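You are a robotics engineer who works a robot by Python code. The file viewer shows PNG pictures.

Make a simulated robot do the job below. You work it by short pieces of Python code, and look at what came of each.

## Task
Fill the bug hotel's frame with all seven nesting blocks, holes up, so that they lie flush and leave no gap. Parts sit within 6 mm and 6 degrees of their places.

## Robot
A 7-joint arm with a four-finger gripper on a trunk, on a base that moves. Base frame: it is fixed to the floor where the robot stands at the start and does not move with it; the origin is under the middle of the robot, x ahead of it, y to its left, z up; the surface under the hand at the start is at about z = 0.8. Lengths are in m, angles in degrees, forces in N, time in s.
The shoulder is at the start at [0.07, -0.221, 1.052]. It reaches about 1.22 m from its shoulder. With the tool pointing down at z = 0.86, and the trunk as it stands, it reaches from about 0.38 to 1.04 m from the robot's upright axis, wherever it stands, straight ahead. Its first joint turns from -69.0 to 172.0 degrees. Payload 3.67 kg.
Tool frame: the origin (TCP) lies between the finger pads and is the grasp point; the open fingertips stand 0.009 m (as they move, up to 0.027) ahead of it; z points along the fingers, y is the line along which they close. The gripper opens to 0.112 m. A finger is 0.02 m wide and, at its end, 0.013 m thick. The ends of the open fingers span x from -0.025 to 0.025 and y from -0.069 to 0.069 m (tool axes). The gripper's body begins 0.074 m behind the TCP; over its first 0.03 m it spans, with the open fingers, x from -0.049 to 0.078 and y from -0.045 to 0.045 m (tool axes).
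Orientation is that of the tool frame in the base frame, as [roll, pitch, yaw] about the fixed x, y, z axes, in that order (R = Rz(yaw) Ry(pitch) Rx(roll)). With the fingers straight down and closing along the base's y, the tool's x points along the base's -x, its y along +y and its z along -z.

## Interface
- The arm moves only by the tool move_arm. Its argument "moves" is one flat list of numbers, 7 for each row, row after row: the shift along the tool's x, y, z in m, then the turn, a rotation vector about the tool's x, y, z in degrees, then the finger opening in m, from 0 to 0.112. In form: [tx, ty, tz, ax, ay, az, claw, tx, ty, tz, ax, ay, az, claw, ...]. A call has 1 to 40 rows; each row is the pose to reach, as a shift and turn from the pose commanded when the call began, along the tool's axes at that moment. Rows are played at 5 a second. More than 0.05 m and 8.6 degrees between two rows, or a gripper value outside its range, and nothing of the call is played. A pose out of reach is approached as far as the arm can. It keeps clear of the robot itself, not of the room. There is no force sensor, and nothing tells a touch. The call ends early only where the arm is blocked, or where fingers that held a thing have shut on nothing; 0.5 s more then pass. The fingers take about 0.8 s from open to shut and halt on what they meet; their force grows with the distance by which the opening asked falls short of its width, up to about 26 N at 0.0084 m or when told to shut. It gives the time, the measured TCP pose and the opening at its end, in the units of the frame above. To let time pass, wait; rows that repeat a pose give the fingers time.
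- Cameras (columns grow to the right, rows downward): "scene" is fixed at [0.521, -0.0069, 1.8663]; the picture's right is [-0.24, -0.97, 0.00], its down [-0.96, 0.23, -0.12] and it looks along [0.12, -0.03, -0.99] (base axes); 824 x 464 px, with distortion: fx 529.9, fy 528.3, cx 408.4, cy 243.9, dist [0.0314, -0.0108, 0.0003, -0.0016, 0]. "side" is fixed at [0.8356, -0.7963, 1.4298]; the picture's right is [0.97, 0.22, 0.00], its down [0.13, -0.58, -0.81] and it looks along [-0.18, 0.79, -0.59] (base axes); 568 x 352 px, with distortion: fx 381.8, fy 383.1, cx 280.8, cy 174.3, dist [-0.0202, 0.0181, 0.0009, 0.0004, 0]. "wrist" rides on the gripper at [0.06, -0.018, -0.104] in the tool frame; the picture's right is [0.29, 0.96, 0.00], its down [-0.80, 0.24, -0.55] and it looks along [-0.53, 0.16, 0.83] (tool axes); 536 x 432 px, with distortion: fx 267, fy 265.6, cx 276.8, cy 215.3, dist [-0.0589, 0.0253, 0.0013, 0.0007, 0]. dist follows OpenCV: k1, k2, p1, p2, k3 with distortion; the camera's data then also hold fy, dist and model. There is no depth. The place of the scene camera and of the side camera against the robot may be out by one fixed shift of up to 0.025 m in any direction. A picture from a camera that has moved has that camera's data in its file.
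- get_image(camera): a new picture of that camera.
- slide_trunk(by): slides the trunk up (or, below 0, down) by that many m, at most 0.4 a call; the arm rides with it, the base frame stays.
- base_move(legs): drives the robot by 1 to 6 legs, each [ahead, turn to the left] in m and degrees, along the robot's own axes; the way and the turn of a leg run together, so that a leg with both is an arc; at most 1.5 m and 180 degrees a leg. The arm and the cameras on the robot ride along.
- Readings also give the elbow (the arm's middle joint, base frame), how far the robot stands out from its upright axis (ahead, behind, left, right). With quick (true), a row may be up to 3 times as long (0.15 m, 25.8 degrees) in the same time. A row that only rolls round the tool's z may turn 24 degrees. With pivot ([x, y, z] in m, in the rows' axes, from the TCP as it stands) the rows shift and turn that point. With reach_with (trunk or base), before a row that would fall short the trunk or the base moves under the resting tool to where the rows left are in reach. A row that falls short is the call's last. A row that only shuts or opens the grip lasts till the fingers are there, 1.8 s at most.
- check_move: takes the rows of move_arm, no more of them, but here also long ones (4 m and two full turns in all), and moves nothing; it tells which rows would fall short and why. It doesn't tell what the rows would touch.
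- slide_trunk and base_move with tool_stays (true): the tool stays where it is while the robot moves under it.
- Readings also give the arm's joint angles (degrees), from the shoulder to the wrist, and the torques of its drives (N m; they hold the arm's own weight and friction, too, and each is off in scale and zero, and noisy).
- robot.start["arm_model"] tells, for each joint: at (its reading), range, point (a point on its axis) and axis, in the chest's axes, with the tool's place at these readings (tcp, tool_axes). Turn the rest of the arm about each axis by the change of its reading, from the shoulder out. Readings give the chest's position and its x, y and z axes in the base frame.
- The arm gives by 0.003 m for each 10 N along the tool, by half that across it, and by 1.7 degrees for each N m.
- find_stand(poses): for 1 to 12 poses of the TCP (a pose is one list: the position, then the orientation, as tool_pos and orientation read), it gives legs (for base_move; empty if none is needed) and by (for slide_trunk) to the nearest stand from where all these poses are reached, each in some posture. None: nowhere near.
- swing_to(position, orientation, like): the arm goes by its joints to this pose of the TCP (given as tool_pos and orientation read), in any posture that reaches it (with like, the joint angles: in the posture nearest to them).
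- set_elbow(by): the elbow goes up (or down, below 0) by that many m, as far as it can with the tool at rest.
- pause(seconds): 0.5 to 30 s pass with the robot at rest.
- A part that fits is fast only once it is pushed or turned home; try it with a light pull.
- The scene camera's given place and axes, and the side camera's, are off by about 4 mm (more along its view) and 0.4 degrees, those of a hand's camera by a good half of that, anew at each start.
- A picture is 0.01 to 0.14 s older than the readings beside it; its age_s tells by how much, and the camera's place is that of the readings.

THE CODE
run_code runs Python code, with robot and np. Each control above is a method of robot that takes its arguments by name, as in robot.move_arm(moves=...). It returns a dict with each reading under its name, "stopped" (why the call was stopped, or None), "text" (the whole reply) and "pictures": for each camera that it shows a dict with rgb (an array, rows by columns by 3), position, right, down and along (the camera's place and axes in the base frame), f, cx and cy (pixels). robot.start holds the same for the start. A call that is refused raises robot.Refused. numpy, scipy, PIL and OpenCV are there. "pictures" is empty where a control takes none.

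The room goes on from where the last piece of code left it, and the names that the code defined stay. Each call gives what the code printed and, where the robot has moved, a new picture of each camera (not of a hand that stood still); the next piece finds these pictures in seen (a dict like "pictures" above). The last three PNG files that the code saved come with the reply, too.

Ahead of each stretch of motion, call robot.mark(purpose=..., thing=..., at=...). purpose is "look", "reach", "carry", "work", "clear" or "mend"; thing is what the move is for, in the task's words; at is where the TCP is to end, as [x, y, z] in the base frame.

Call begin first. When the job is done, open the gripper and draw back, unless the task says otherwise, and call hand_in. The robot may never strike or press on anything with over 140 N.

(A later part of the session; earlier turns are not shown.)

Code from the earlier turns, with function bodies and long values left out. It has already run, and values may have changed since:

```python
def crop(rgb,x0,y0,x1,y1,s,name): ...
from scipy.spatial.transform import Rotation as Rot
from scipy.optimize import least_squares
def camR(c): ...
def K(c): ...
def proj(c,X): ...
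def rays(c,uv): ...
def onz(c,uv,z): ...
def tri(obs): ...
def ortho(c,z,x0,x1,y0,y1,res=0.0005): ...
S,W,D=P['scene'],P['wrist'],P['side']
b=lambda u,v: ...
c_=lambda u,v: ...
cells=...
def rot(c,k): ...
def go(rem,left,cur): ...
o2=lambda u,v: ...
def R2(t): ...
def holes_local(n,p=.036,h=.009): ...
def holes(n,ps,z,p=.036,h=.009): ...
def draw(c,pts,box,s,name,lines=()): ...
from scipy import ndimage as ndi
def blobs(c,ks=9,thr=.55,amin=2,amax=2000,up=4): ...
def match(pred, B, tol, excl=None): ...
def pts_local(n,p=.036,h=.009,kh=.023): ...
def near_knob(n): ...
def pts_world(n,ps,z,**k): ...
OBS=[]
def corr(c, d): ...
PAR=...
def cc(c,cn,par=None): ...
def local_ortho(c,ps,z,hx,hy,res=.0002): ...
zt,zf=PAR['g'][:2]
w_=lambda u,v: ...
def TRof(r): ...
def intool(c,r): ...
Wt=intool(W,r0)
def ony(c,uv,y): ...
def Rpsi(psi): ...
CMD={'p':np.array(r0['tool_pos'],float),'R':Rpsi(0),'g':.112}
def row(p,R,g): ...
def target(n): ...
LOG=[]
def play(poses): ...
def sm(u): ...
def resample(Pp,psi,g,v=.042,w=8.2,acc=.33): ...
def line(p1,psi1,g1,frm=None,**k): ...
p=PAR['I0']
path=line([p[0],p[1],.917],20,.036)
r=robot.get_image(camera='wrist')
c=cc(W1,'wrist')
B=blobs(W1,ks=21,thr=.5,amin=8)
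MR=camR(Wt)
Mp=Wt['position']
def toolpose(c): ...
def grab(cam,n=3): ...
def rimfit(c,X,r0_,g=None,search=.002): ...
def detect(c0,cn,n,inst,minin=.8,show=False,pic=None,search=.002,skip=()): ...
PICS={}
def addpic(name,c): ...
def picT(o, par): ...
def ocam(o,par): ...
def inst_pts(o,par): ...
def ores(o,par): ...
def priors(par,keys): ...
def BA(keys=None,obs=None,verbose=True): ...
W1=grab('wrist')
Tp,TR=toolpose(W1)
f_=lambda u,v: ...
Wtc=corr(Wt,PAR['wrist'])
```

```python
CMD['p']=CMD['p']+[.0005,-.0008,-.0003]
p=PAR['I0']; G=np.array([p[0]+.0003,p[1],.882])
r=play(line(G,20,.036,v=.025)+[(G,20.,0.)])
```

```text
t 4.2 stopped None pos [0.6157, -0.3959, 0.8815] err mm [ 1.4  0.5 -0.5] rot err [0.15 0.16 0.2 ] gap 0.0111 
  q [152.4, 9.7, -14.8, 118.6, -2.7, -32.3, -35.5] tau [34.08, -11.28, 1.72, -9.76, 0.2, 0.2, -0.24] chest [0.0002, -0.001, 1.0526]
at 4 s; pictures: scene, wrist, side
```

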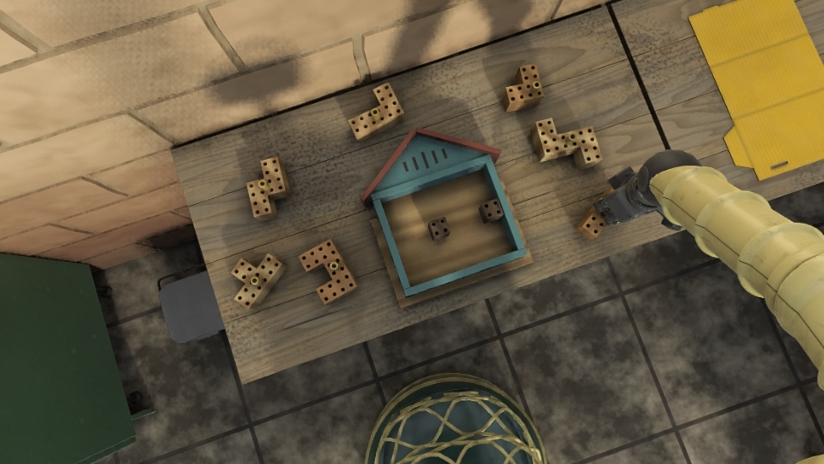

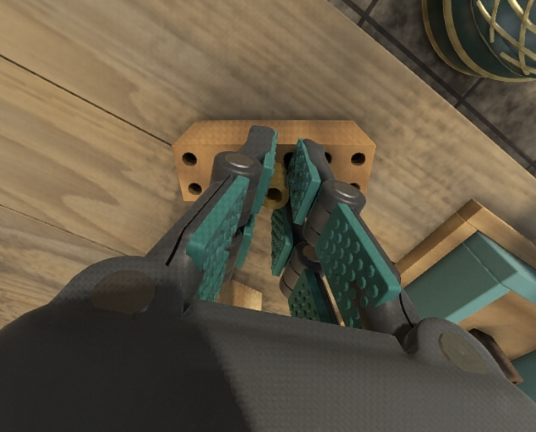

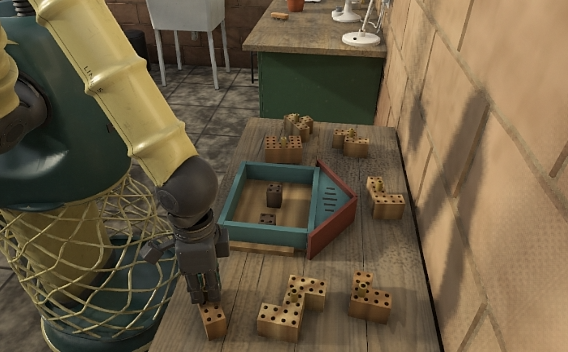

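```python
def arc(p1,psi1,g1,H,a0=.06,a1=.06,up=.01,dn=.0,frm=None,dense=False,**k):
    p0,psi0,g0=frm or (CMD['p'],CMD['psi'],CMD['g']); p0=np.array(p0,float);p1=np.array(p1,float)
    Lh=np.linalg.norm((p1-p0)[:2]); sc=min(1,Lh/(a0+a1)); a0*=sc;a1*=sc
    u=np.linspace(0,1,60)[:,None]; bz=lambda A,B,C:(1-u)**2*np.array(A)+2*u*(1-u)*np.array(B)+u*u*np.array(C); ln=lambda A,B:np.array(A)*(1-u)+np.array(B)*u
    Q=np.vstack([ln((0,p0[2]),(0,p0[2]+up)),bz((0,p0[2]+up),(0,H),(a0,H)),ln((a0,H),(Lh-a1,H)),bz((Lh-a1,H),(Lh,H),(Lh,p1[2]+dn)),ln((Lh,p1[2]+dn),(Lh,p1[2]))])
    h=Q[:,0]/Lh; Pp=np.c_[p0[:2]+h[:,None]*(p1-p0)[:2],Q[:,1]]
    if dense: return list(zip(Pp,psi0+h*(psi1-psi0),g0+h*(g1-g0)))
    return resample(Pp,psi0+h*(psi1-psi0),g0+h*(g1-g0),**k)
state={n:n+'0' for n in 'IZVLSTU'}
def foot(n):
    e=np.linspace(-.018,.018,7); return np.array([(c[0]*.036+a,c[1]*.036+b) for c in cells[n] for a in e for b in e])
from scipy.spatial import cKDTree
def obstacles(skip):
    zt,zf=PAR['g'][:2]; O=[]
    for n,i in state.items():
        if n==skip: continue
        q=PAR[i]; z=zt if i[1]=='0' else zf; f=foot(n)@R2(q[2]).T+q[:2]
        O+=[(*x,z) for x in f]+[(q[0]+.0075*np.cos(a),q[1]+.0075*np.sin(a),z+.0245) for a in np.arange(12)*np.pi/6]
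    F=PAR['F0']; L=[]
    for t in np.linspace(-1,1,60):
        for s in(-1,1): L+=[(s*.09,t*.122,zf),(s*.104,t*.122,zf),(t*.104,s*.108,zf),(t*.104,s*.122,zf),(.196-abs(t)*.095,t*.145,zf+.016),(.187-abs(t)*.095,t*.14,zf+.016)]
    L+=[(*x,zf) for x in foot('F')]
    L=np.array(L); L[:,:2]=L[:,:2]@R2(F[2]).T+F[:2]
    return np.vstack([O,L])
def clearance(path,held=None,rel=0,skip=None):
    O=obstacles(held or skip); out=[]
    for p,psi,g in path:
        if held: f=foot(held)@R2(psi+rel).T+p[:2]; zb=p[2]-.0805
        else:
            f=np.array([(a,s*(g/2+b)) for a in np.linspace(-.025,.025,11) for b in(0,.005,.01,.015) for s in(-1,1)])@R2(psi).T+p[:2]; zb=p[2]-.027
        d=cKDTree(f).query(O[:,:2])[0]; out.append(np.hypot(d,np.maximum(0,zb-O[:,2])).min())
    return (np.array(out)*1e3).round(0)
W2=grab('wrist'); addpic('w2',W2); Tp,TR=toolpose(W2); print(Tp)
PAR['Ih0']=np.array([0,0,-.030,0,0,16.5])
o=detect(W2,'wrist','I','Ih0',show=True,pic='w2',minin=.7); BA(['Ih0'],[o]); hI=PAR.pop('Ih0'); PAR.pop('@w2')
t=target('I'); rel=hI[5]
path=arc([t[0],t[1],.950],t[2]-rel,0.,.97,a0=.07,a1=.05)
print(len(path),clearance(path,'I',rel))
assert abs(rel-16.5)<3
robot.mark(purpose='carry',thing='straight nesting block',at=[float(t[0]),float(t[1]),.892])
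r=play(path)
```

```text
[ 0.61364288 -0.39577424  0.88020229]
0 [-2.1 -0.6] [3.84 1.   0.2 ]
2 [-1.9 -0.6] [3.85 1.   0.26]
5 [-3.  -1.8] [3.36 0.55 0.16]
6 [3.2 0.9] [3.94 0.35 0.95]
7 [ 0.2 -2.5] [3.5  0.35 0.85]
9 [-2.2 -1.6] [3.73 1.   0.18]
11 [-2.3 -1. ] [4.18 0.6  0.64]
12 [-2.5 -1.4] [4.3  0.52 0.46]
Ih0 [-0.0001 -0.0012 -0.0303 -0.2663 -0.1707 16.6995] +- [0.0001 0.0001 0.0002 0.6744 0.5393 0.2696]
[('wr', 'Ih0', 3, 0.02)]
11 [52. 52. 59. 63. 32. 28. 28. 28. 26. 17.  8.]
t 6.9 stopped None pos [0.5906, -0.1212, 0.9499] err mm [ 0.  -1.6 -0.1] rot err [ 0.1  -0.02  0.26] gap 0.0105 
  q [161.7, -11.3, 5.7, 122.9, 14.5, -38.5, 8.9] tau [29.85, 8.86, -2.26, -11.41, 0.03, 0.29, -0.07] chest [0.0001, -0.0009, 1.0523]
at 7 s; pictures: scene, wrist, side
```

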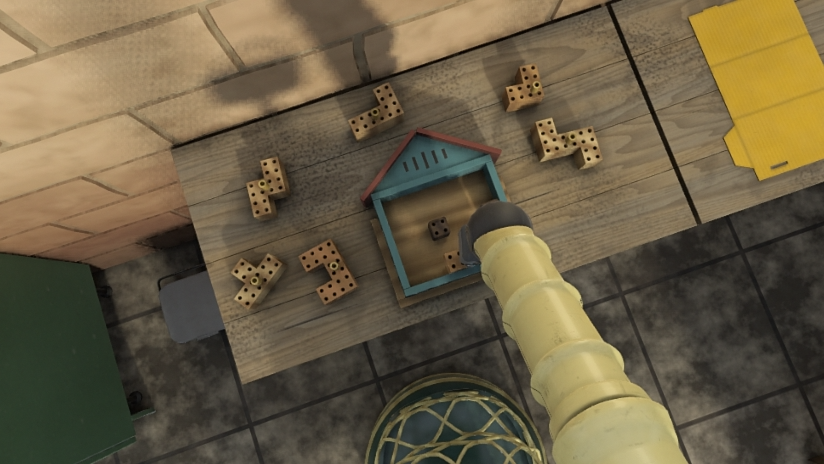

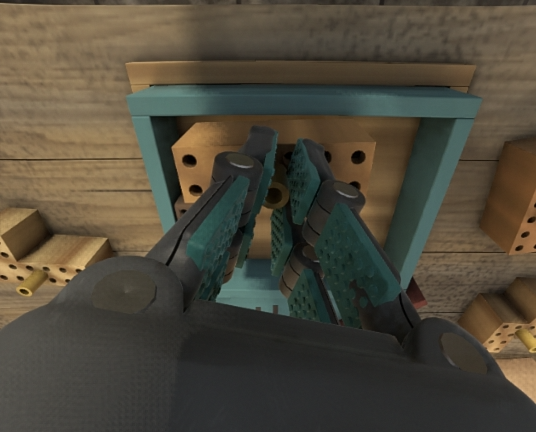

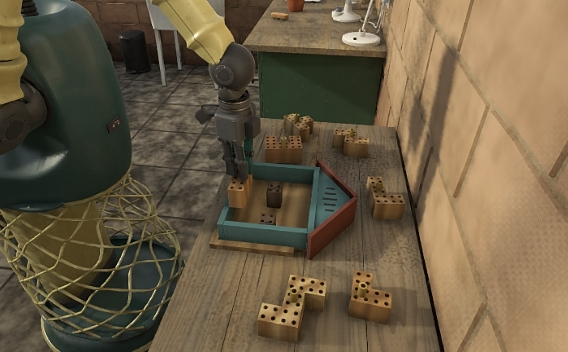

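```python
W3=grab('wrist');S3=grab('scene');D3=grab('side'); addpic('w3',W3); Tp,TR=toolpose(W3); print(Tp,CMD['p'],Rot.from_matrix(TR@CMD['R'].T).as_rotvec(degrees=True))
PAR['Ih']=hI.copy()
new=[detect(W3,'wrist',n,i,pic='w3') for n,i in[('I','Ih'),('Z','Z0'),('U','U0'),('S','S0')]]
for o in new: print(o['inst'],o['i'],ores(o,PAR).round(1).tolist())
def outline(n,m=.0009):
    cs=set(cells[n]); E=[]; p=PAR['g'][2]
    for c in cs:
        for d in[(1,0),(0,1),(-1,0),(0,-1)]:
            if (c[0]+d[0],c[1]+d[1]) in cs: continue
            t=np.array([-d[1],d[0]]); e=[]
            for s in(-1,1):
                nb=(c[0]+s*t[0],c[1]+s*t[1]); dg=(nb[0]+d[0],nb[1]+d[1])
                ext=p/2-m if nb not in cs else (p/2+m if dg in cs else p/2)
                e.append(np.array(c)*p+np.array(d)*(p/2-m)+s*t*ext)
            E.append(e)
    return np.array(E)
def inst_T(o,par):
    q=par[o['inst']]; zt,zf=par['g'][:2]
    if len(q)==3: return Rot.from_euler('z',q[2],degrees=True).as_matrix(),np.array([q[0],q[1],zt if (o['inst'][1]=='0' and o['n']!='F') else zf])
    t,R=picT(o,par); M=R@o['TR']@Rpsi(0).T
    return M@Rot.from_euler('zyx',q[5:2:-1],degrees=True).as_matrix(),M@q[:3]+o['Tp']+t
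def seg(a,b,n=8): return np.linspace(a,b,n)
def wire(o,bottom=True):
    R,t=inst_T(o,PAR); L=[]
    if o['n']=='F':
        for hx,hy in[(.090,.108),(.104,.122)]:
            C=[(hx,hy,0),(-hx,hy,0),(-hx,-hy,0),(hx,-hy,0),(hx,hy,0)]; L+=[seg(a,b) for a,b in zip(C,C[1:])]
    else:
        for a,b in outline(o['n']):
            for z in((0,-.05) if bottom else (0,)): L.append(seg([*a,z],[*b,z],2))
    return [l@R.T+t for l in L]
def overlay(c0,cn,pic,insts,box,s,name):
    ls=[];ps=[]
    for i in insts:
        o=dict(c=c0,cn=cn,n=i[0],inst=i,pic=pic)
        if pic: o['Tp'],o['TR']=toolpose(PICS[pic])
        c=ocam(o,PAR); X=inst_pts(o,PAR)
        if ((X-c['position'])@c['along']).min()<.05: continue
        ls+=[proj(c,l) for l in wire(o,i[1]=='h')]; ps+=list(proj(c,X))
    draw(c0,ps,box,s,name,ls)
OBS+=new; BA()
overlay(W3,'wrist','w3',['Ih','F0'],(120,70,490,300),4,'a.png')
overlay(S3,'scene','w3',['Ih','F0'],(390,200,530,310),8,'b.png')
overlay(D3,'side','w3',['Ih','F0'],(200,150,330,260),8,'c.png')
```

```text
[ 0.59019636 -0.1187778   0.95036456] [ 0.59056163 -0.11955627  0.95      ] [ 0.05878789 -0.02378503  0.21370148]
Ih [ 0  2  9 12] [[0.1, -1.7], [-0.7, -1.5], [-0.1, 1.9], [0.2, 0.2]]
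Z0 [ 0  1  3  4 13 15 20] [[-1.3, -0.1], [-1.5, -0.1], [-1.5, -0.2], [-1.3, -0.2], [-1.4, -0.0], [-1.3, -0.1], [-1.7, -0.2]]
U0 [] []
S0 [] []
scene [-0.0016 -0.0007  0.0031 -0.0569 -0.1873  0.3322] +- [0.0026 0.0025 0.0031 0.0931 0.091  0.109 ]
side [-0.0012 -0.0006 -0.0026 -0.0791  0.0434 -0.2727] +- [0.0025 0.0026 0.0032 0.042  0.0968 0.0769]
wrist [ 0.0019  0.0004  0.0008 -0.1871 -0.125  -0.1234] +- [0.0006 0.0012 0.0017 0.0786 0.0885 0.0911]
shift [0.0017 0.0202 0.0009] +- [0.0024 0.0028 0.0037]
g [0.8509 0.8611 0.036  0.009  0.0243] +- [0.0021 0.0021 0.0001 0.     0.0001]
I0 [ 0.6142 -0.3952 36.6091] +- [0.0005 0.0006 0.1402]
Z0 [ 0.7663 -0.3653  0.4597] +- [0.0005 0.0007 0.1285]
V0 [ 0.8835 -0.3266 -1.7459] +- [0.0007 0.0008 0.2045]
L0 [ 0.9061 -0.0089 12.2785] +- [0.0009 0.0011 0.1886]
S0 [0.8194 0.2321 0.756 ] +- [0.0012 0.0014 0.2082]
T0 [ 0.6427  0.2848 40.7773] +- [0.0013 0.0015 0.2095]
U0 [ 0.634   0.1356 15.4558] +- [0.001  0.0012 0.1696]
F0 [ 0.6612 -0.0933  5.0731] +- [0.0007 0.0009 0.1392]
@w0 [ 0.0002  0.0001  0.0002 -0.0197 -0.0346  0.0053] +- [0.0003 0.0003 0.0004 0.0542 0.0553 0.0474]
@w1 [-0.0001  0.0001 -0.0003 -0.0005  0.0087  0.0142] +- [0.0003 0.0003 0.0003 0.0581 0.0535 0.0486]
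@w3 [-0.0001 -0.0002  0.     -0.0034 -0.0021 -0.0185] +- [0.0004 0.0004 0.0004 0.0555 0.0576 0.0566]
Ih [ 0.0001 -0.0003 -0.0307  0.0161 -0.1879 18.0348] +- [0.0004 0.0006 0.0021 0.2139 0.3145 0.1528]
[('si', 'F0', 8, 0.19), ('si', 'L0', 11, 0.25), ('si', 'U0', 4, 0.1), ('si', 'S0', 1, 0.06), ('wr', 'I0', 5, 0.03), ('wr', 'Z0', 3, 0.04), ('wr', 'Ih', 4, 0.03), ('wr', 'Z0', 7, 0.08)]
at 7 s; pictures: a.png, b.png, c.png
```

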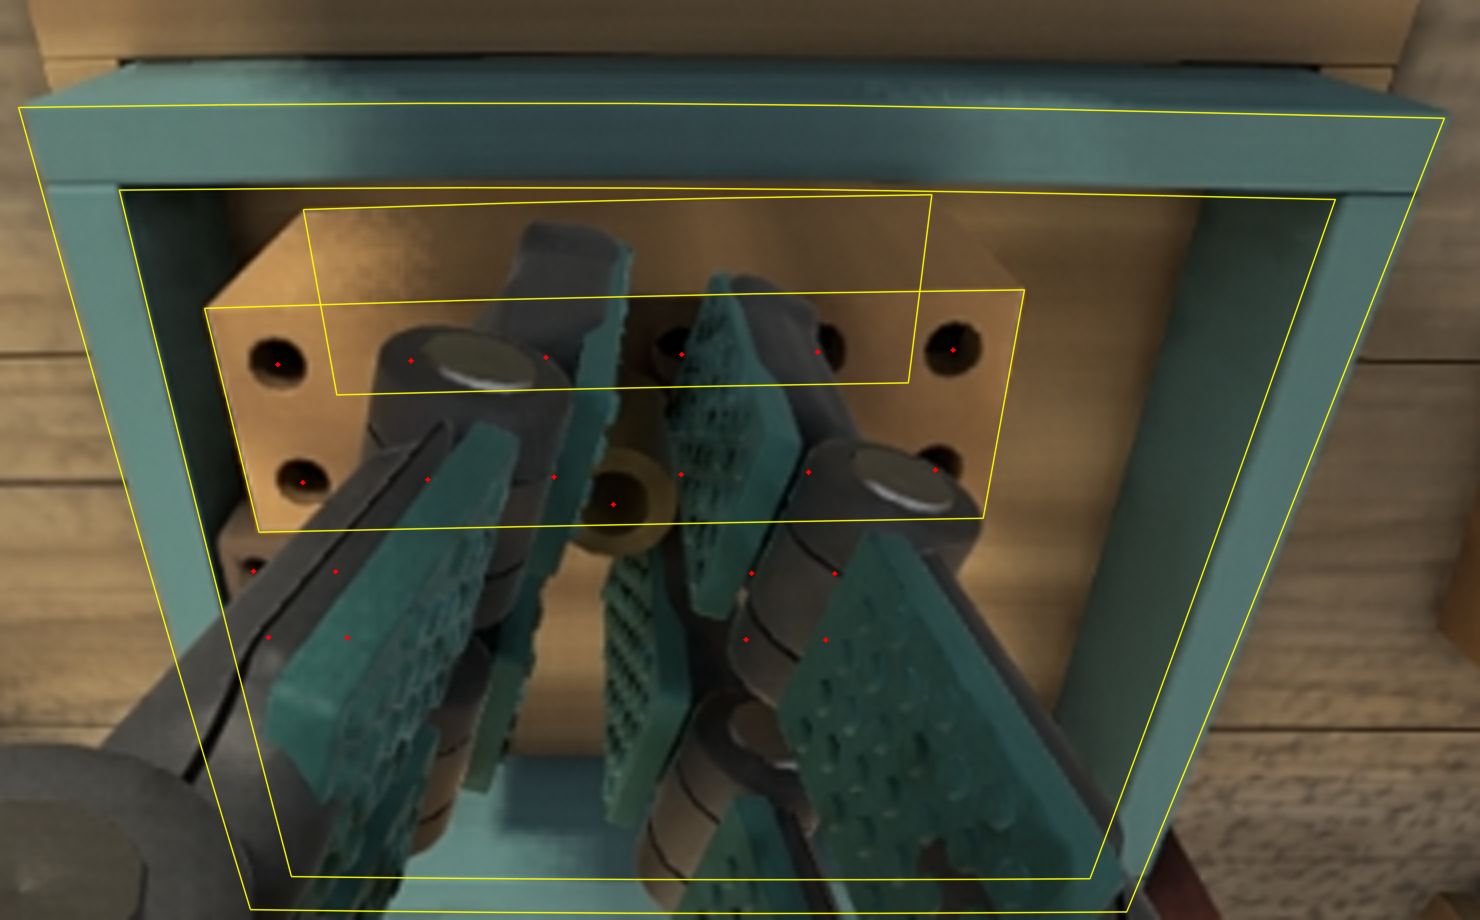

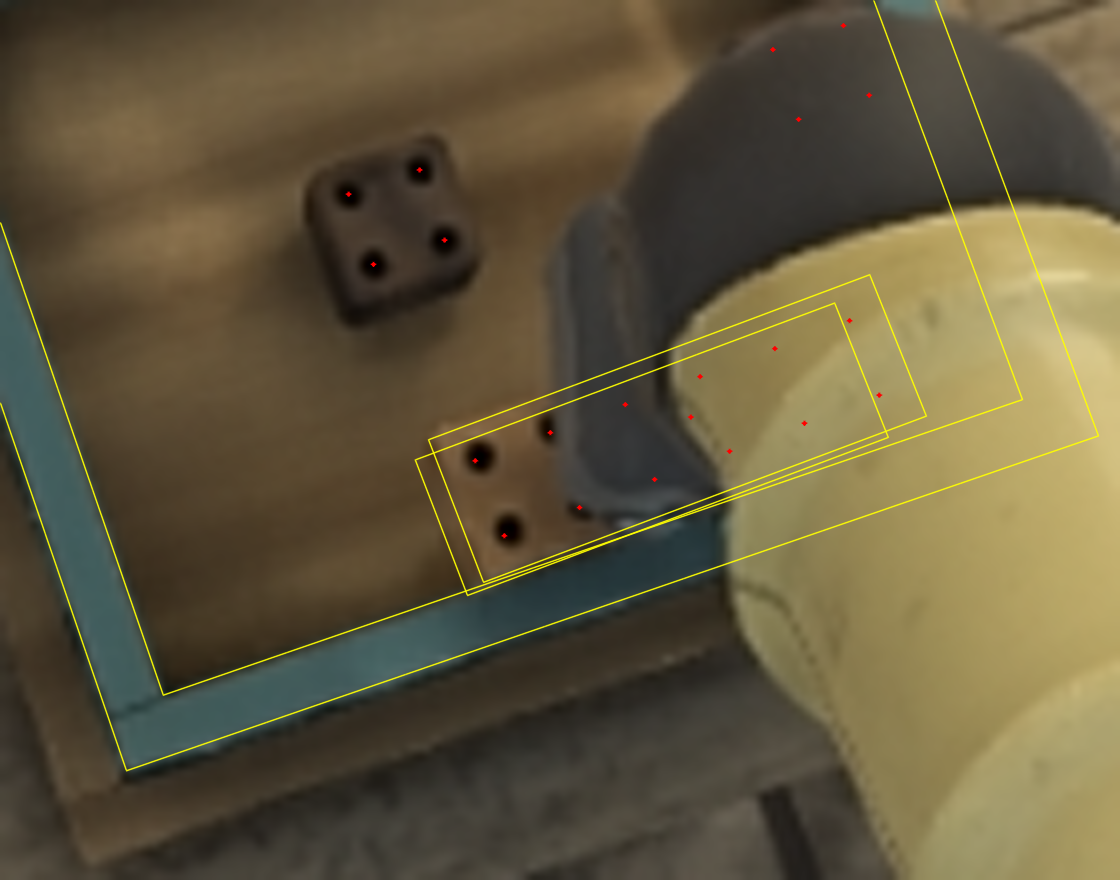

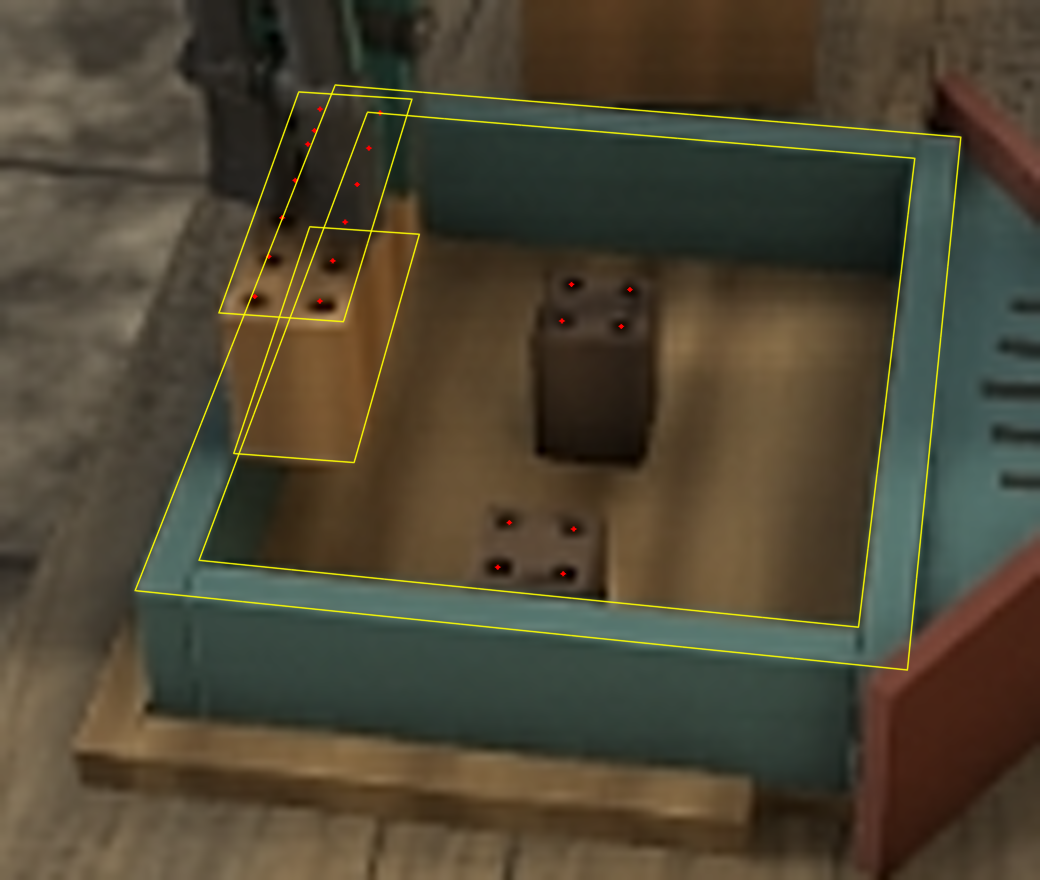

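```python
PAR['fd']=np.array([.0005,.0145,0.])  # inner margin, outer margin, wall top vs post top
def fpts(E,par):
    # E rows: axis(0/1), sign, outer(0/1), t
    p=par['g'][2]; m=par['fd'][E[:,2].astype(int)]; ax=E[:,0]==0
    L=np.c_[np.where(ax,E[:,1]*(2.5*p+m),E[:,3]),np.where(ax,E[:,3],E[:,1]*(3*p+m))]
    F=par['F0']; return np.c_[L@R2(F[2]).T+F[:2],np.full(len(L),par['g'][1]+par['fd'][2])]
def fedges(c0,cn,pic,which,se=3.,step=.006,mask=None,thr=2.5):
    o=dict(c=c0,cn=cn,n='F',inst='F0',pic=pic,w=.5)
    if pic: o['Tp'],o['TR']=toolpose(PICS[pic])
    c=ocam(o,PAR); im=ndi.gaussian_filter(c0['rgb'].astype(np.float32),(.6,.6,0)); EE=[];UV=[];NN=[]; H,Wd=im.shape[:2]
    for ax,sg,ou in which:
        ts=np.arange(-.102,.103,step) if ax==0 else np.arange(-.084,.085,step)
        E=np.array([(ax,sg,ou,t) for t in ts]); a=proj(c,fpts(E,PAR)); d=proj(c,fpts(E+[0,0,0,.001],PAR))-a
        d/=np.linalg.norm(d,axis=1)[:,None]; nr=np.c_[-d[:,1],d[:,0]]
        E2=E.copy();E2[:,2]=1-ou; nr*=np.sign(((a-proj(c,fpts(E2,PAR)))*nr).sum(1))[:,None]  # points off the wall top
        ss=np.arange(-se-1,se+1.01,.1); res=[]
        for k in range(len(E)):
            if a[k].min()<8 or a[k,0]>Wd-8 or a[k,1]>H-8: continue
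            if mask is not None and mask[int(a[k,1]),int(a[k,0])]: continue
            Q=a[k]+ss[:,None,None]*nr[k]+np.array([-1.5,0,1.5])[None,:,None]*d[k]
            I=np.stack([ndi.map_coordinates(im[...,ch],[Q[...,1],Q[...,0]],order=3,prefilter=False).mean(1) for ch in range(3)],1)
            if not(I[0,1]>1.15*I[0,0] and I[0,2]>1.1*I[0,0]): continue
            Gd=np.abs(np.gradient(I@[.3,.59,.11]))*10; j=Gd[10:-10].argmax()+10
            if Gd[j]<thr or j in(10,len(ss)-11): continue
            res.append((k,ss[j]))
        if len(res)<4: continue
        res=np.array(res); k=res[:,0].astype(int)
        s=least_squares(lambda q:q[0]+q[1]*ts[k]*10-res[:,1],[np.median(res[:,1]),0],loss='cauchy',f_scale=.2); ok=np.abs(s.fun)<.45
        if ok.sum()<4: continue
        k=k[ok]; EE.append(E[k]);UV.append(a[k]+nr[k]*res[ok,1][:,None]);NN.append(nr[k])
    if not EE: o['i']=[]; return o
    o.update(E=np.vstack(EE),uv=np.vstack(UV),N=np.vstack(NN)); o['i']=np.arange(len(o['E'])); return o
def ores(o,par):
    if 'E' in o: return ((proj(ocam(o,par),fpts(o['E'],par))-o['uv'])*o['N']).sum(1)
    return proj(ocam(o,par),inst_pts(o,par)[o['i']])-o['uv']
def BA(keys=None,obs=None,verbose=True):
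    keys=keys or list(PAR); obs=[o for o in (obs or OBS) if len(o['i'])]
    ix=np.cumsum([0]+[len(PAR[k]) for k in keys])
    un=lambda x:{k:x[ix[i]:ix[i+1]] for i,k in enumerate(keys)}
    x0=np.concatenate([PAR[k] for k in keys]); cache={}
    def f(x):
        par={**PAR,**un(x)}; r=[]
        for j,o in enumerate(obs):
            key=(j,b''.join(par[k].tobytes() for k in [o['cn'],'shift','g',o['inst']]+(['fd'] if 'E' in o else [])+(['@'+o['pic']] if o.get('pic') else [])))
            if key not in cache: cache[key]=ores(o,par).ravel()/.2*o['w']
            r.append(cache[key])
        return np.concatenate(r+priors(par,keys)+[(x-x0)*1e-3])
    s=least_squares(f,x0,x_scale='jac',loss='soft_l1',f_scale=2.,max_nfev=15,ftol=1e-5)
    PAR.update(un(s.x)); sd=un(np.sqrt(np.diag(np.linalg.inv(s.jac.T@s.jac))))
    if verbose:
        for k in keys:
            if verbose is True or k in verbose: print(k,np.round(PAR[k],4),'+-',np.round(sd[k],4))
        print([(o['cn'][:2],o['inst']+('e' if 'E' in o else ''),len(o['i']),round(float(np.sqrt((ores(o,PAR)**2).mean())),2)) for o in obs[-10:]])
def esum(o):
    if not len(o['i']): return None
    r=ores(o,PAR); return [(tuple(int(x) for x in k),int(m.sum()),round(float(r[m].mean()),2)) for k in np.unique(o['E'][:,:3],axis=0) for m in[(o['E'][:,:3]==k).all(1)]]
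ALL=[(a,s,o) for a in(0,1) for s in(-1,1) for o in(0,1)]
def bdetect(c0,cn,n,inst,pic=None,tol=2.,only=None):
    o=dict(c=c0,cn=cn,n=n,inst=inst,w=1.,pic=pic)
    if pic: o['Tp'],o['TR']=toolpose(PICS[pic])
    ex=near_knob(n)
    if only is not None: ex=~np.isin(np.arange(len(ex)),only)
    pr=proj(ocam(o,PAR),inst_pts(o,PAR)); idx=np.where(~ex)[0]
    i,o['uv']=match(pr[idx],blobs(c0,amin=2),tol); o['i']=idx[i]; return o
new=[fedges(S,'scene',None,ALL,se=1.5,step=.012),fedges(W,'wrist','w0',ALL,se=2,step=.008),fedges(W3,'wrist','w3',[(0,-1,0),(1,-1,0),(1,-1,1),(1,1,0),(1,1,1)]),
     bdetect(S3,'scene','I','Ih','w3',only=[9,11]),bdetect(D3,'side','I','Ih','w3',only=[0,1,2,3])]
for n in 'US': new.append(detect(W3,'wrist',n,n+'0',pic='w3',search=.003,minin=.7))
OBS+=new; BA()
for o in new[:3]: print(esum(o))
def heldpose(n,pic,inst=None):
    o=dict(n=n,inst=inst or n+'h',pic=pic); o['Tp'],o['TR']=toolpose(PICS[pic]); R,t=inst_T(o,PAR)
    e=Rot.from_matrix(R).as_euler('zyx',degrees=True); tg=target(n); F=PAR['F0']
    top=R2(-F[2])@(t[:2]-tg[:2]); bot=R2(-F[2])@((t+R@[0,0,-.05])[:2]-tg[:2])
    print(n,'top off mm',(top*1e3).round(2),'bottom off',(bot*1e3).round(2),'yaw off',round((e[0]-tg[2]+180)%360-180,2),'tilt x,y',e[2].round(2),e[1].round(2),'top above flush mm',round((t[2]-PAR['g'][1])*1e3,1))
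    return R,t
heldpose('I','w3')
overlay(W3,'wrist','w3',['Ih','F0','U0','S0','Z0'],(0,50,536,380),3,'a.png')
```

```text
scene [-0.0021 -0.0002  0.0021 -0.0757 -0.158   0.2594] +- [0.0027 0.0024 0.003  0.0838 0.0753 0.0893]
side [-0.0009 -0.0001 -0.0037 -0.086  -0.0121 -0.3405] +- [0.0024 0.0025 0.0033 0.041  0.0828 0.0641]
wrist [ 0.0019  0.0004  0.0007 -0.2031 -0.0824 -0.2147] +- [0.0006 0.0011 0.0017 0.0594 0.0661 0.0821]
shift [0.0019 0.0211 0.0018] +- [0.0023 0.0028 0.0036]
g [0.8509 0.8611 0.036  0.009  0.0243] +- [0.0021 0.0021 0.0001 0.     0.0001]
I0 [ 0.6142 -0.395  36.7022] +- [0.0005 0.0006 0.1278]
Z0 [ 0.7665 -0.3648  0.5574] +- [0.0005 0.0006 0.1122]
V0 [ 0.8839 -0.3258 -1.6549] +- [0.0007 0.0007 0.1946]
L0 [ 0.906  -0.0075 12.3527] +- [0.0008 0.0009 0.1782]
S0 [0.8189 0.2338 0.8199] +- [0.001  0.0012 0.1986]
T0 [ 0.6419  0.2864 40.8453] +- [0.001  0.0013 0.2   ]
U0 [ 0.6333  0.1369 15.5196] +- [0.0008 0.0011 0.1541]
F0 [ 0.6606 -0.0926  5.2871] +- [0.0006 0.0007 0.0941]
@w0 [-0.      0.0003  0.0008 -0.0227 -0.0457  0.0082] +- [0.0003 0.0003 0.0005 0.047  0.0526 0.0394]
@w1 [-0.0001  0.0002 -0.0001  0.0039  0.0081  0.0084] +- [0.0003 0.0003 0.0003 0.058  0.0531 0.046 ]
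@w3 [ 0.0001 -0.0006 -0.0005 -0.0025  0.007  -0.0061] +- [0.0004 0.0005 0.0003 0.0453 0.0511 0.0403]
Ih [ 0.0002 -0.0002 -0.031   0.0053 -0.1601 18.138 ] +- [0.0004 0.0005 0.002  0.2046 0.3044 0.1375]
fd [ 0.0006  0.0142 -0.0005] +- [0.0001 0.0001 0.0002]
[('wr', 'I0', 5, 0.02), ('wr', 'Z0', 3, 0.04), ('wr', 'Ih', 4, 0.04), ('wr', 'Z0', 7, 0.07), ('sc', 'F0e', 121, 0.19), ('wr', 'F0e', 139, 0.13), ('wr', 'F0e', 97, 0.18), ('sc', 'Ih', 2, 0.14), ('si', 'Ih', 4, 0.12), ('wr', 'U0', 2, 0.04)]
[((0, -1, 0), 18, -0.04), ((0, -1, 1), 17, -0.11), ((0, 1, 0), 15, -0.0), ((0, 1, 1), 18, 0.25), ((1, -1, 0), 15, 0.05), ((1, -1, 1), 8, -0.15), ((1, 1, 0), 15, -0.02), ((1, 1, 1), 15, -0.02)]
[((0, -1, 0), 26, -0.02), ((0, -1, 1), 23, -0.02), ((0, 1, 0), 4, 0.09), ((0, 1, 1), 8, 0.17), ((1, -1, 0), 22, 0.04), ((1, -1, 1), 22, -0.07), ((1, 1, 0), 21, -0.02), ((1, 1, 1), 13, -0.12)]
[((0, -1, 0), 24, -0.04), ((1, -1, 0), 15, 0.12), ((1, -1, 1), 6, 0.27), ((1, 1, 0), 26, -0.03), ((1, 1, 1), 26, -0.04)]
I top off mm [-0.32 -2.39] bottom off [-0.16 -2.37] yaw off 1.5 tilt x,y 0.03 -0.17 top above flush mm 57.8
at 7 s; pictures: a.png
```

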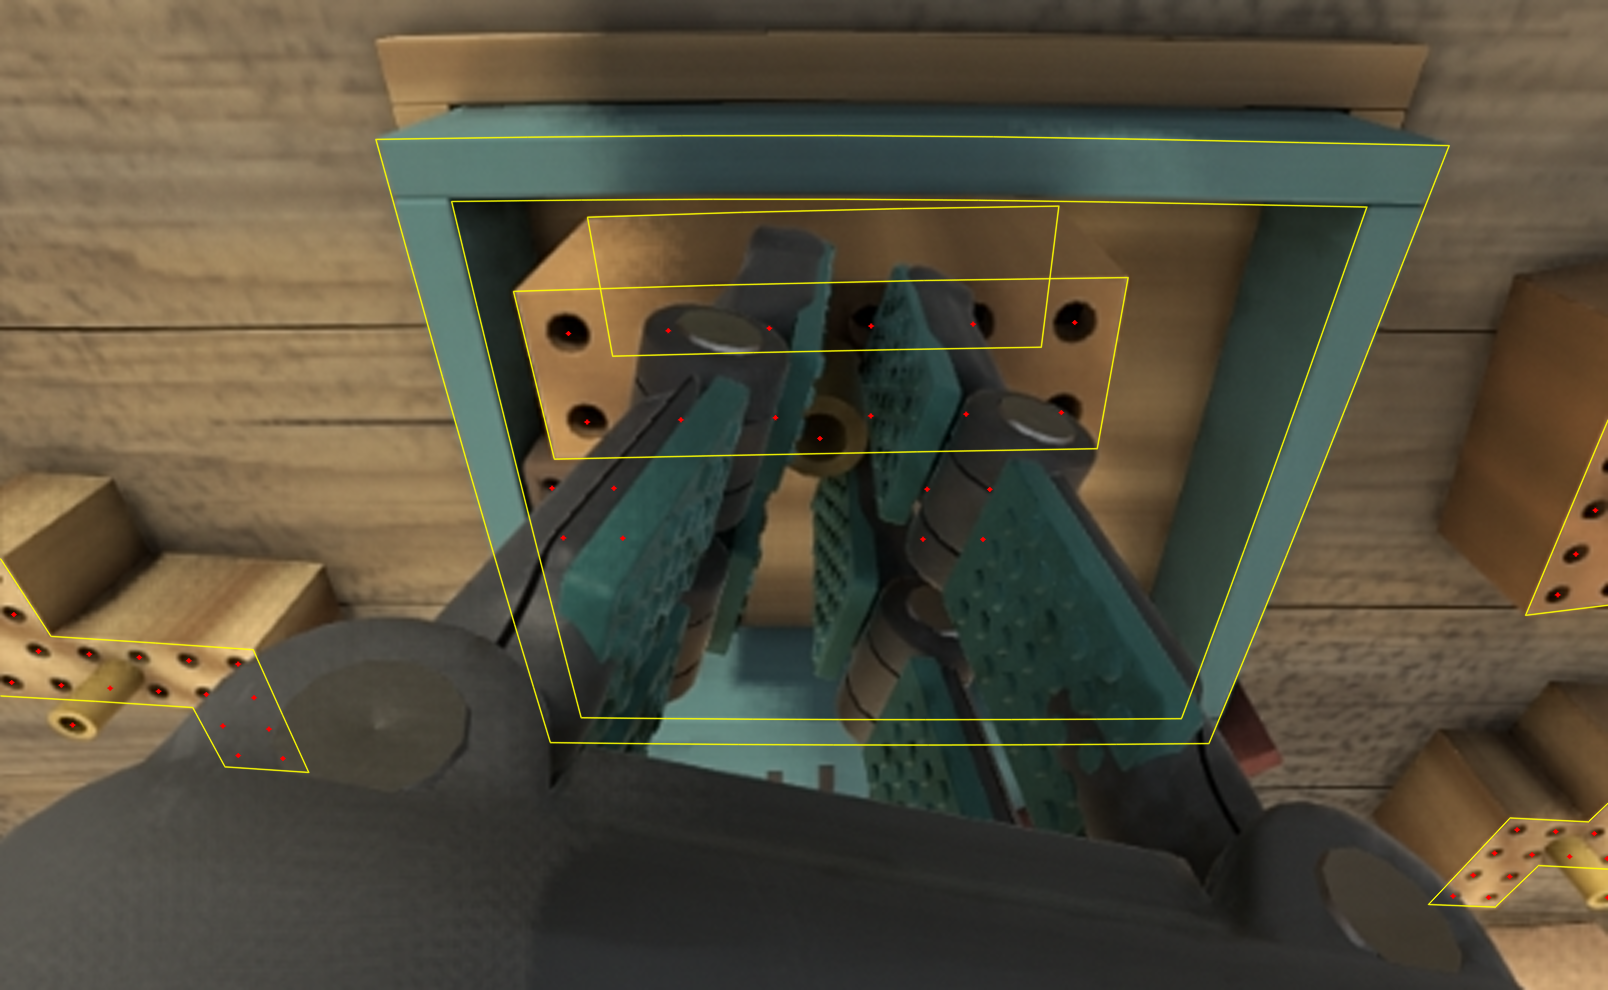

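```python
def insert(n,pic,bias=(0,0),extra=.0003,tilt=True):
    R,t=heldpose(n,pic); tg=target(n); F=PAR['F0']
    tt=np.array([*(tg[:2]+R2(F[2])@np.array(bias)),PAR['g'][1]])
    dR=Rot.from_euler('z',tg[2],degrees=True).as_matrix()@R.T
    rv=Rot.from_matrix(dR).as_rotvec()
    if not tilt: rv[:2]=0
    dR=Rot.from_rotvec(rv).as_matrix()
    tcp=toolpose(PICS[pic])[0]+PAR['@'+pic][:3]
    mid=t+R@[0,0,-.025]; d=(tt+[0,0,-.025])-(tcp+dR@(mid-tcp))
    R1=dR@CMD['R']; p1=CMD['p']+[d[0],d[1],0]; dz=-d[2]+extra
    zs=[.003,.007,.012,.020,.031,dz-.016,dz-.007,dz-.002,dz]
    print('corr',(d*1e3).round(2),np.degrees(rv).round(2))
    return play([(p1-[0,0,z],R1,0.) for z in zs])
r=insert('I','w3',bias=(-.0003,0),tilt=False)
W4=grab('wrist'); addpic('w4',W4); PAR['Ih2']=PAR['Ih'].copy()
new=[detect(W4,'wrist','I','Ih2',pic='w4'),fedges(W4,'wrist','w4',[(0,-1,1),(1,-1,0),(1,-1,1),(1,1,0),(1,1,1)])]
BA(['@w4','Ih2'],new); heldpose('I','w4','Ih2'); print(toolpose(W4)[0]-CMD['p'])
overlay(W4,'wrist','w4',['Ih2','F0'],(0,50,536,380),3,'a.png')
```

```text
I top off mm [-0.32 -2.39] bottom off [-0.16 -2.37] yaw off 1.5 tilt x,y 0.03 -0.17 top above flush mm 57.8
corr [ -0.27   2.37 -57.83] [ 0.   0.  -1.5]
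t 9.0 stopped None pos [0.59, -0.1166, 0.8912] err mm [-0.3  0.6 -0.7] rot err [ 0.14  0.17 -0.04] gap 0.0105 
  q [156.2, -11.7, 6.0, 124.1, 16.0, -31.8, 9.8] tau [32.79, 8.47, -1.76, -9.93, 0.2, 0.17, -0.18] chest [0.0003, -0.0009, 1.0521]
@w4 [ 0.0009  0.0007  0.0011 -0.0268 -0.0221  0.002 ] +- [0.0001 0.0001 0.0001 0.0574 0.0497 0.0358]
Ih2 [ 0.0002 -0.0002 -0.0309  0.0392 -0.2527 18.2123] +- [0.0001 0.0001 0.0002 0.199  0.2805 0.1106]
[('wr', 'Ih2', 4, 0.02), ('wr', 'F0e', 70, 0.25)]
I top off mm [-0.07  0.53] bottom off [0.08 0.46] yaw off -0.1 tilt x,y -0.06 -0.18 top above flush mm 0.9
[-0.00085551  0.00002939 -0.00004564]
at 9 s; pictures: scene, wrist, side, a.png
```

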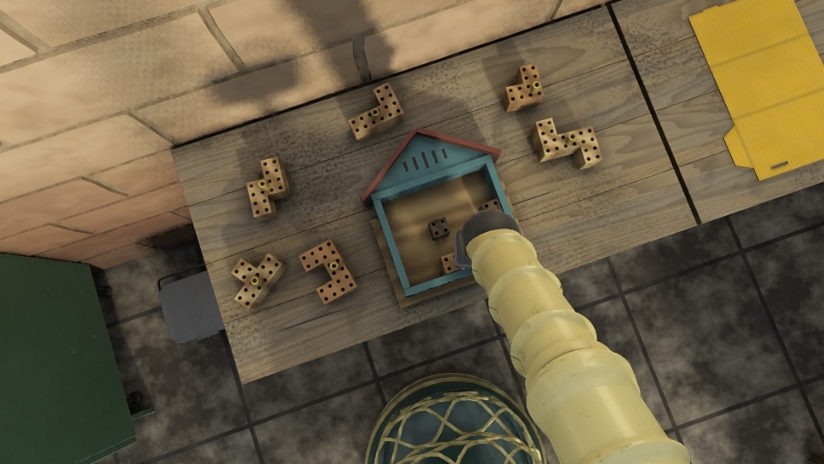

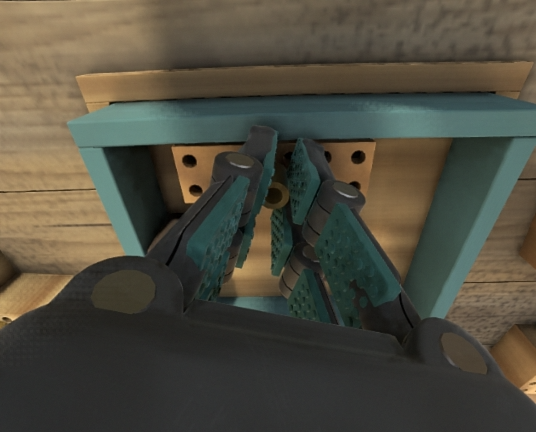

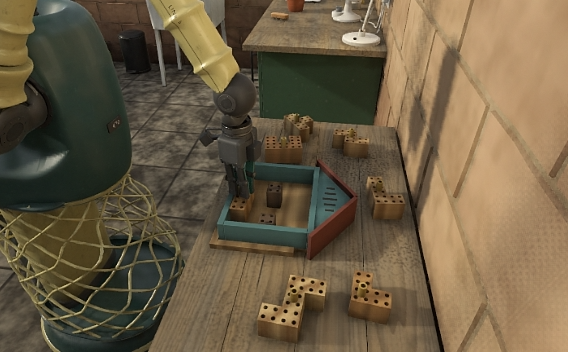

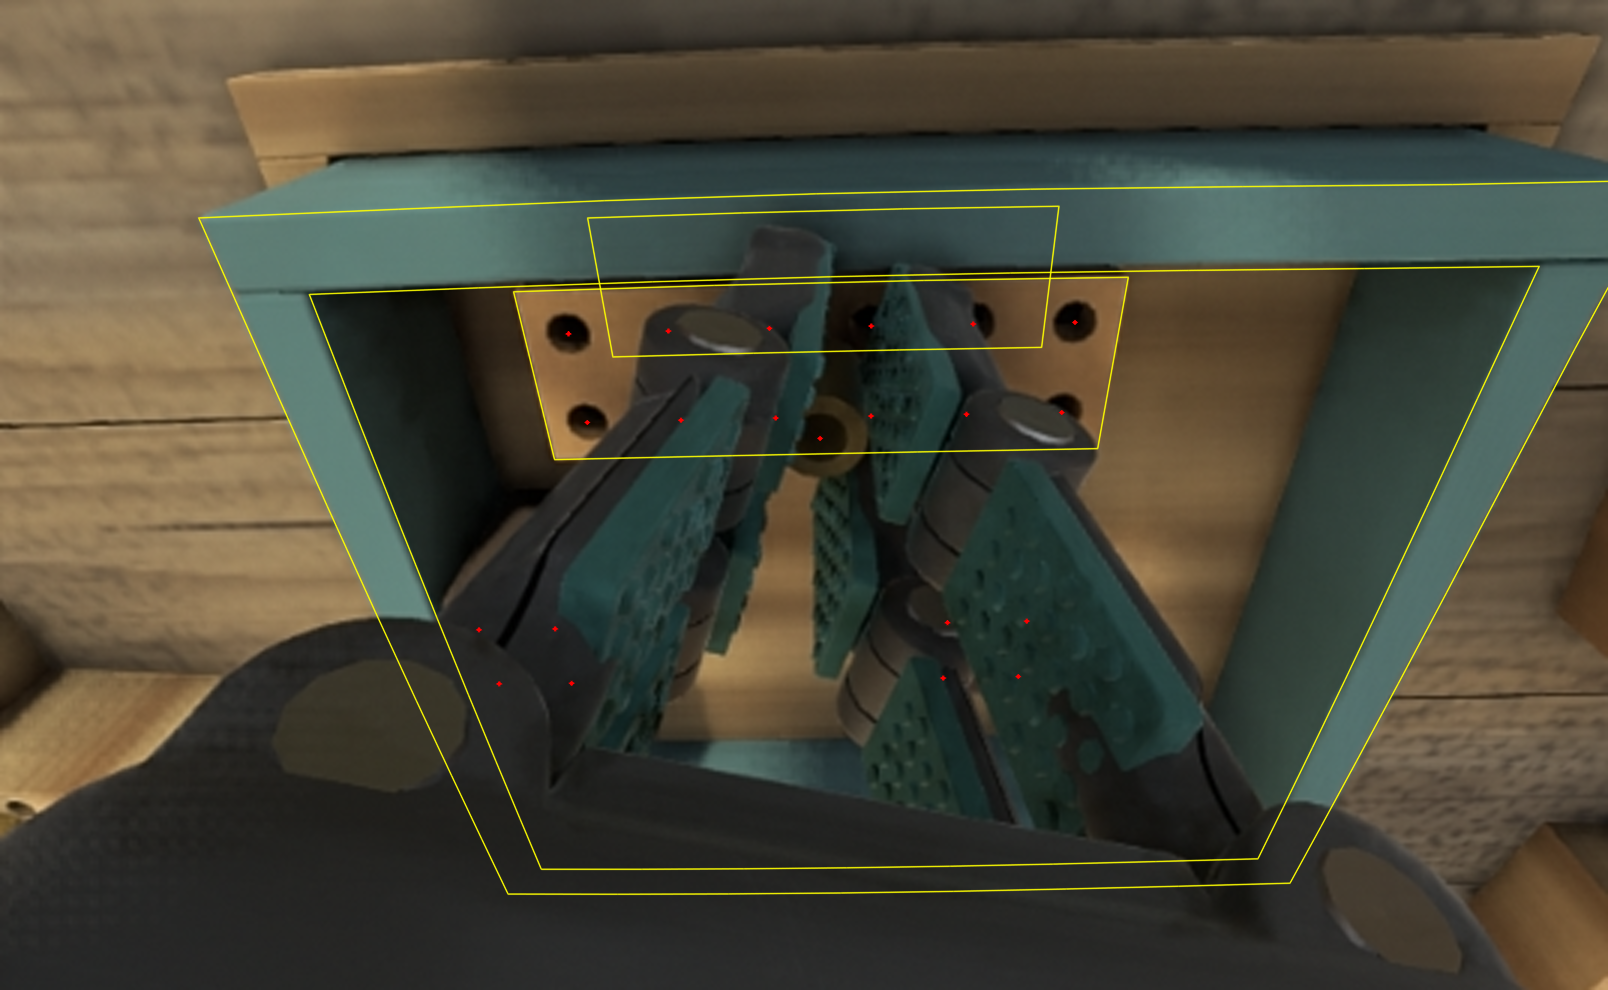

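```python
OBS+=new
def release(n,name,g=.03):
    PAR[n+'1']=target(n); state[n]=n+'1'
    robot.mark(purpose='clear',thing=name,at=[float(x) for x in CMD['p']])
    return play([(CMD['p'],CMD['R'],g)])
def pick(n,name,psi,H=.95):
    q=PAR[n+'0']; G=np.array([q[0],q[1],PAR['g'][0]+.0308])
    path=arc(G+[0,0,.006],psi,.036,H,a0=.06,a1=.07,up=.022,dn=.026)+[(G,psi,.036)]
    print(len(path),clearance(path,skip=n))
    robot.mark(purpose='reach',thing=name,at=[float(x) for x in G])
    r=play(path)
    assert r['stopped'] is None and np.linalg.norm(np.array(r['tool_pos'])-G)<.004
    return play([(G,psi,0.)])
release('I','straight nesting block')
r=pick('Z','Z-shaped nesting block',-20.)
```

```text
t 9.5 stopped None pos [0.5913, -0.1165, 0.8916] err mm [ 1.   0.7 -0.3] rot err [ 0.14  0.17 -0.04] gap 0.0298 
  q [156.3, -11.7, 6.1, 124.2, 16.0, -31.7, 9.8] tau [31.76, 8.77, -2.3, -9.75, 0.11, 0.12, -0.05] chest [0.0001, -0.0008, 1.0521]
13 [ 8. 19. 36. 51. 62. 62. 63. 79. 95. 77. 67. 65. 64.]
t 12.6 stopped None pos [0.7672, -0.3639, 0.8823] err mm [0.7 0.9 0.6] rot err [ 0.28 -0.1   0.2 ] gap 0.0359 
  q [140.6, 4.2, -12.0, 97.9, 6.6, -42.9, 3.0] tau [44.58, -7.14, -1.33, -12.34, 0.11, 0.03, -0.08] chest [0.0002, -0.0009, 1.0521]
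t 13.1 stopped None pos [0.7674, -0.3642, 0.882] err mm [0.9 0.6 0.3] rot err [ 0.28 -0.1   0.2 ] gap 0.0105 
  q [140.6, 4.2, -12.0, 97.8, 6.6, -42.9, 3.0] tau [43.87, -6.24, -1.34, -12.14, 0.21, 0.15, -0.07] chest [0.0002, -0.001, 1.0521]
at 13 s; pictures: scene, wrist, side
```

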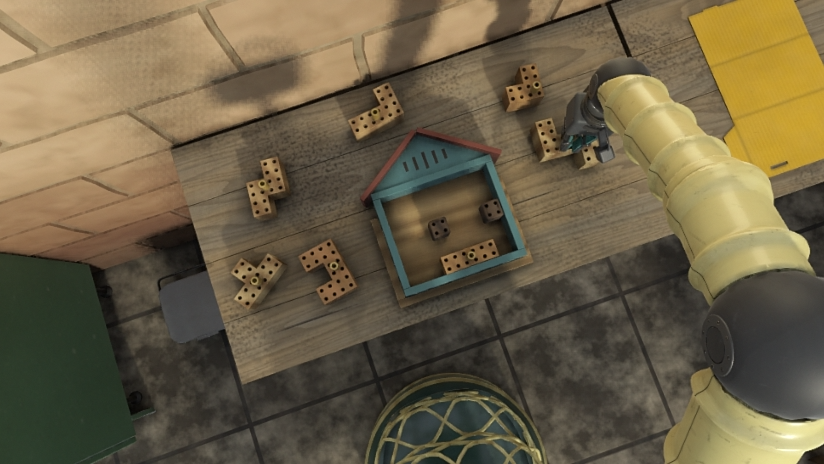

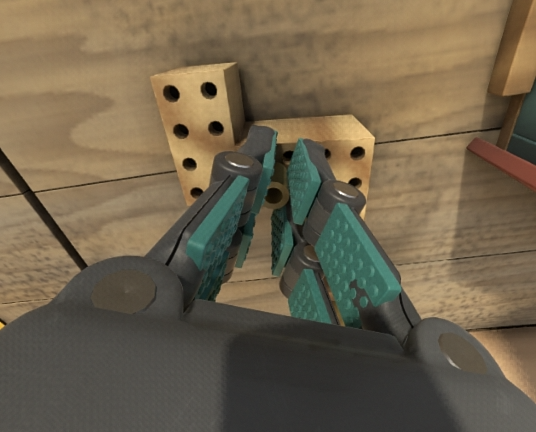

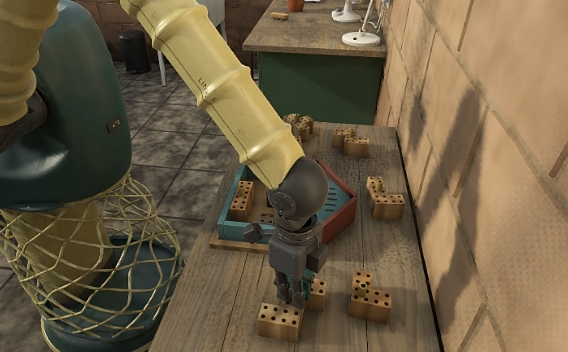

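```python
def report():
    F=PAR['F0']
    for n,i in state.items():
        if i[1]=='1':
            q=PAR[i];t=target(n); print(' placed',n,(R2(-F[2])@(q[:2]-t[:2])*1e3).round(2),round((q[2]-t[2]+180)%360-180,2))
def survey(ns,cams=('scene',)):
    new=[]
    for cn in cams:
        c=grab(cn)
        for n in ns: new.append(bdetect(c,cn,n,n+'1',tol=1.2))
        o=bdetect(c,cn,'F','F0',tol=1.2)
        if len(o['i']): print('posts',cn,len(o['i']),np.median(ores(o,PAR),axis=0).round(2))
    OBS.extend(new); BA([n+'1' for n in ns],new,verbose=[None]); report()
def inhand(n):
    c=grab('wrist'); addpic('tmp',c); PAR[n+'h']=np.array([0,0,-.031,0,0,PAR[n+'0'][2]-CMD['psi']]); e=PAR[n+'h'][5]
    for it in range(2):
        o=detect(c,'wrist',n,n+'h',pic='tmp',minin=.75,search=.0025); BA([n+'h'],[o],verbose=it==1)
    PAR.pop('@tmp'); print('expected rel',e); return PAR[n+'h'][5]
def carry(n,name,rel,H=.985,turn=None,a0=.07,a1=.05,go=True,zh=.950):
    t=target(n); psi=t[2]-rel
    psi=CMD['psi']+(psi-CMD['psi']+180)%360-180
    a=dict(p1=[t[0],t[1],zh],psi1=psi,g1=0.,H=H,a0=a0,a1=a1,dn=.004)
    path=arc(**a); cl=clearance(arc(dense=True,**a),n,rel)
    print(len(path),psi,clearance(path,n,rel),cl.min())
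    if not go: return
    assert cl.min()>=6
    robot.mark(purpose='carry',thing=name,at=[float(t[0]),float(t[1]),.892])
    return play(path)
survey('I',('scene','side'))
rel=inhand('Z')
r=carry('Z','Z-shaped nesting block',rel,H=.985,a0=.05)
```

```text
posts scene 8 [0.13 0.02]
posts side 5 [-0.25  0.09]
[('sc', 'I1', 9, 0.07), ('si', 'I1', 9, 0.32)]
 placed I [-0.24  0.57] 0.71
Zh [ 0.0001 -0.0003 -0.0312 -0.1264  0.0258 20.745 ] +- [0.0001 0.     0.0002 0.2005 0.3193 0.0869]
[('wr', 'Zh', 7, 0.07)]
expected rel 20.55736421046431
11 -15.457890734148492 [45. 46. 60. 52. 29. 31. 43. 42. 21. 11.  8.] 8.0
t 15.7 stopped None pos [0.6298, -0.1483, 0.949] err mm [ 0.1  1.5 -1. ] rot err [-0.07  0.12  0.16] gap 0.0105 
  q [158.3, -10.6, 1.7, 118.2, 14.2, -40.6, 9.9] tau [32.96, 6.47, -2.26, -12.29, 0.26, 0.03, -0.11] chest [0.0003, -0.001, 1.0525]
at 16 s; pictures: scene, wrist, side
```

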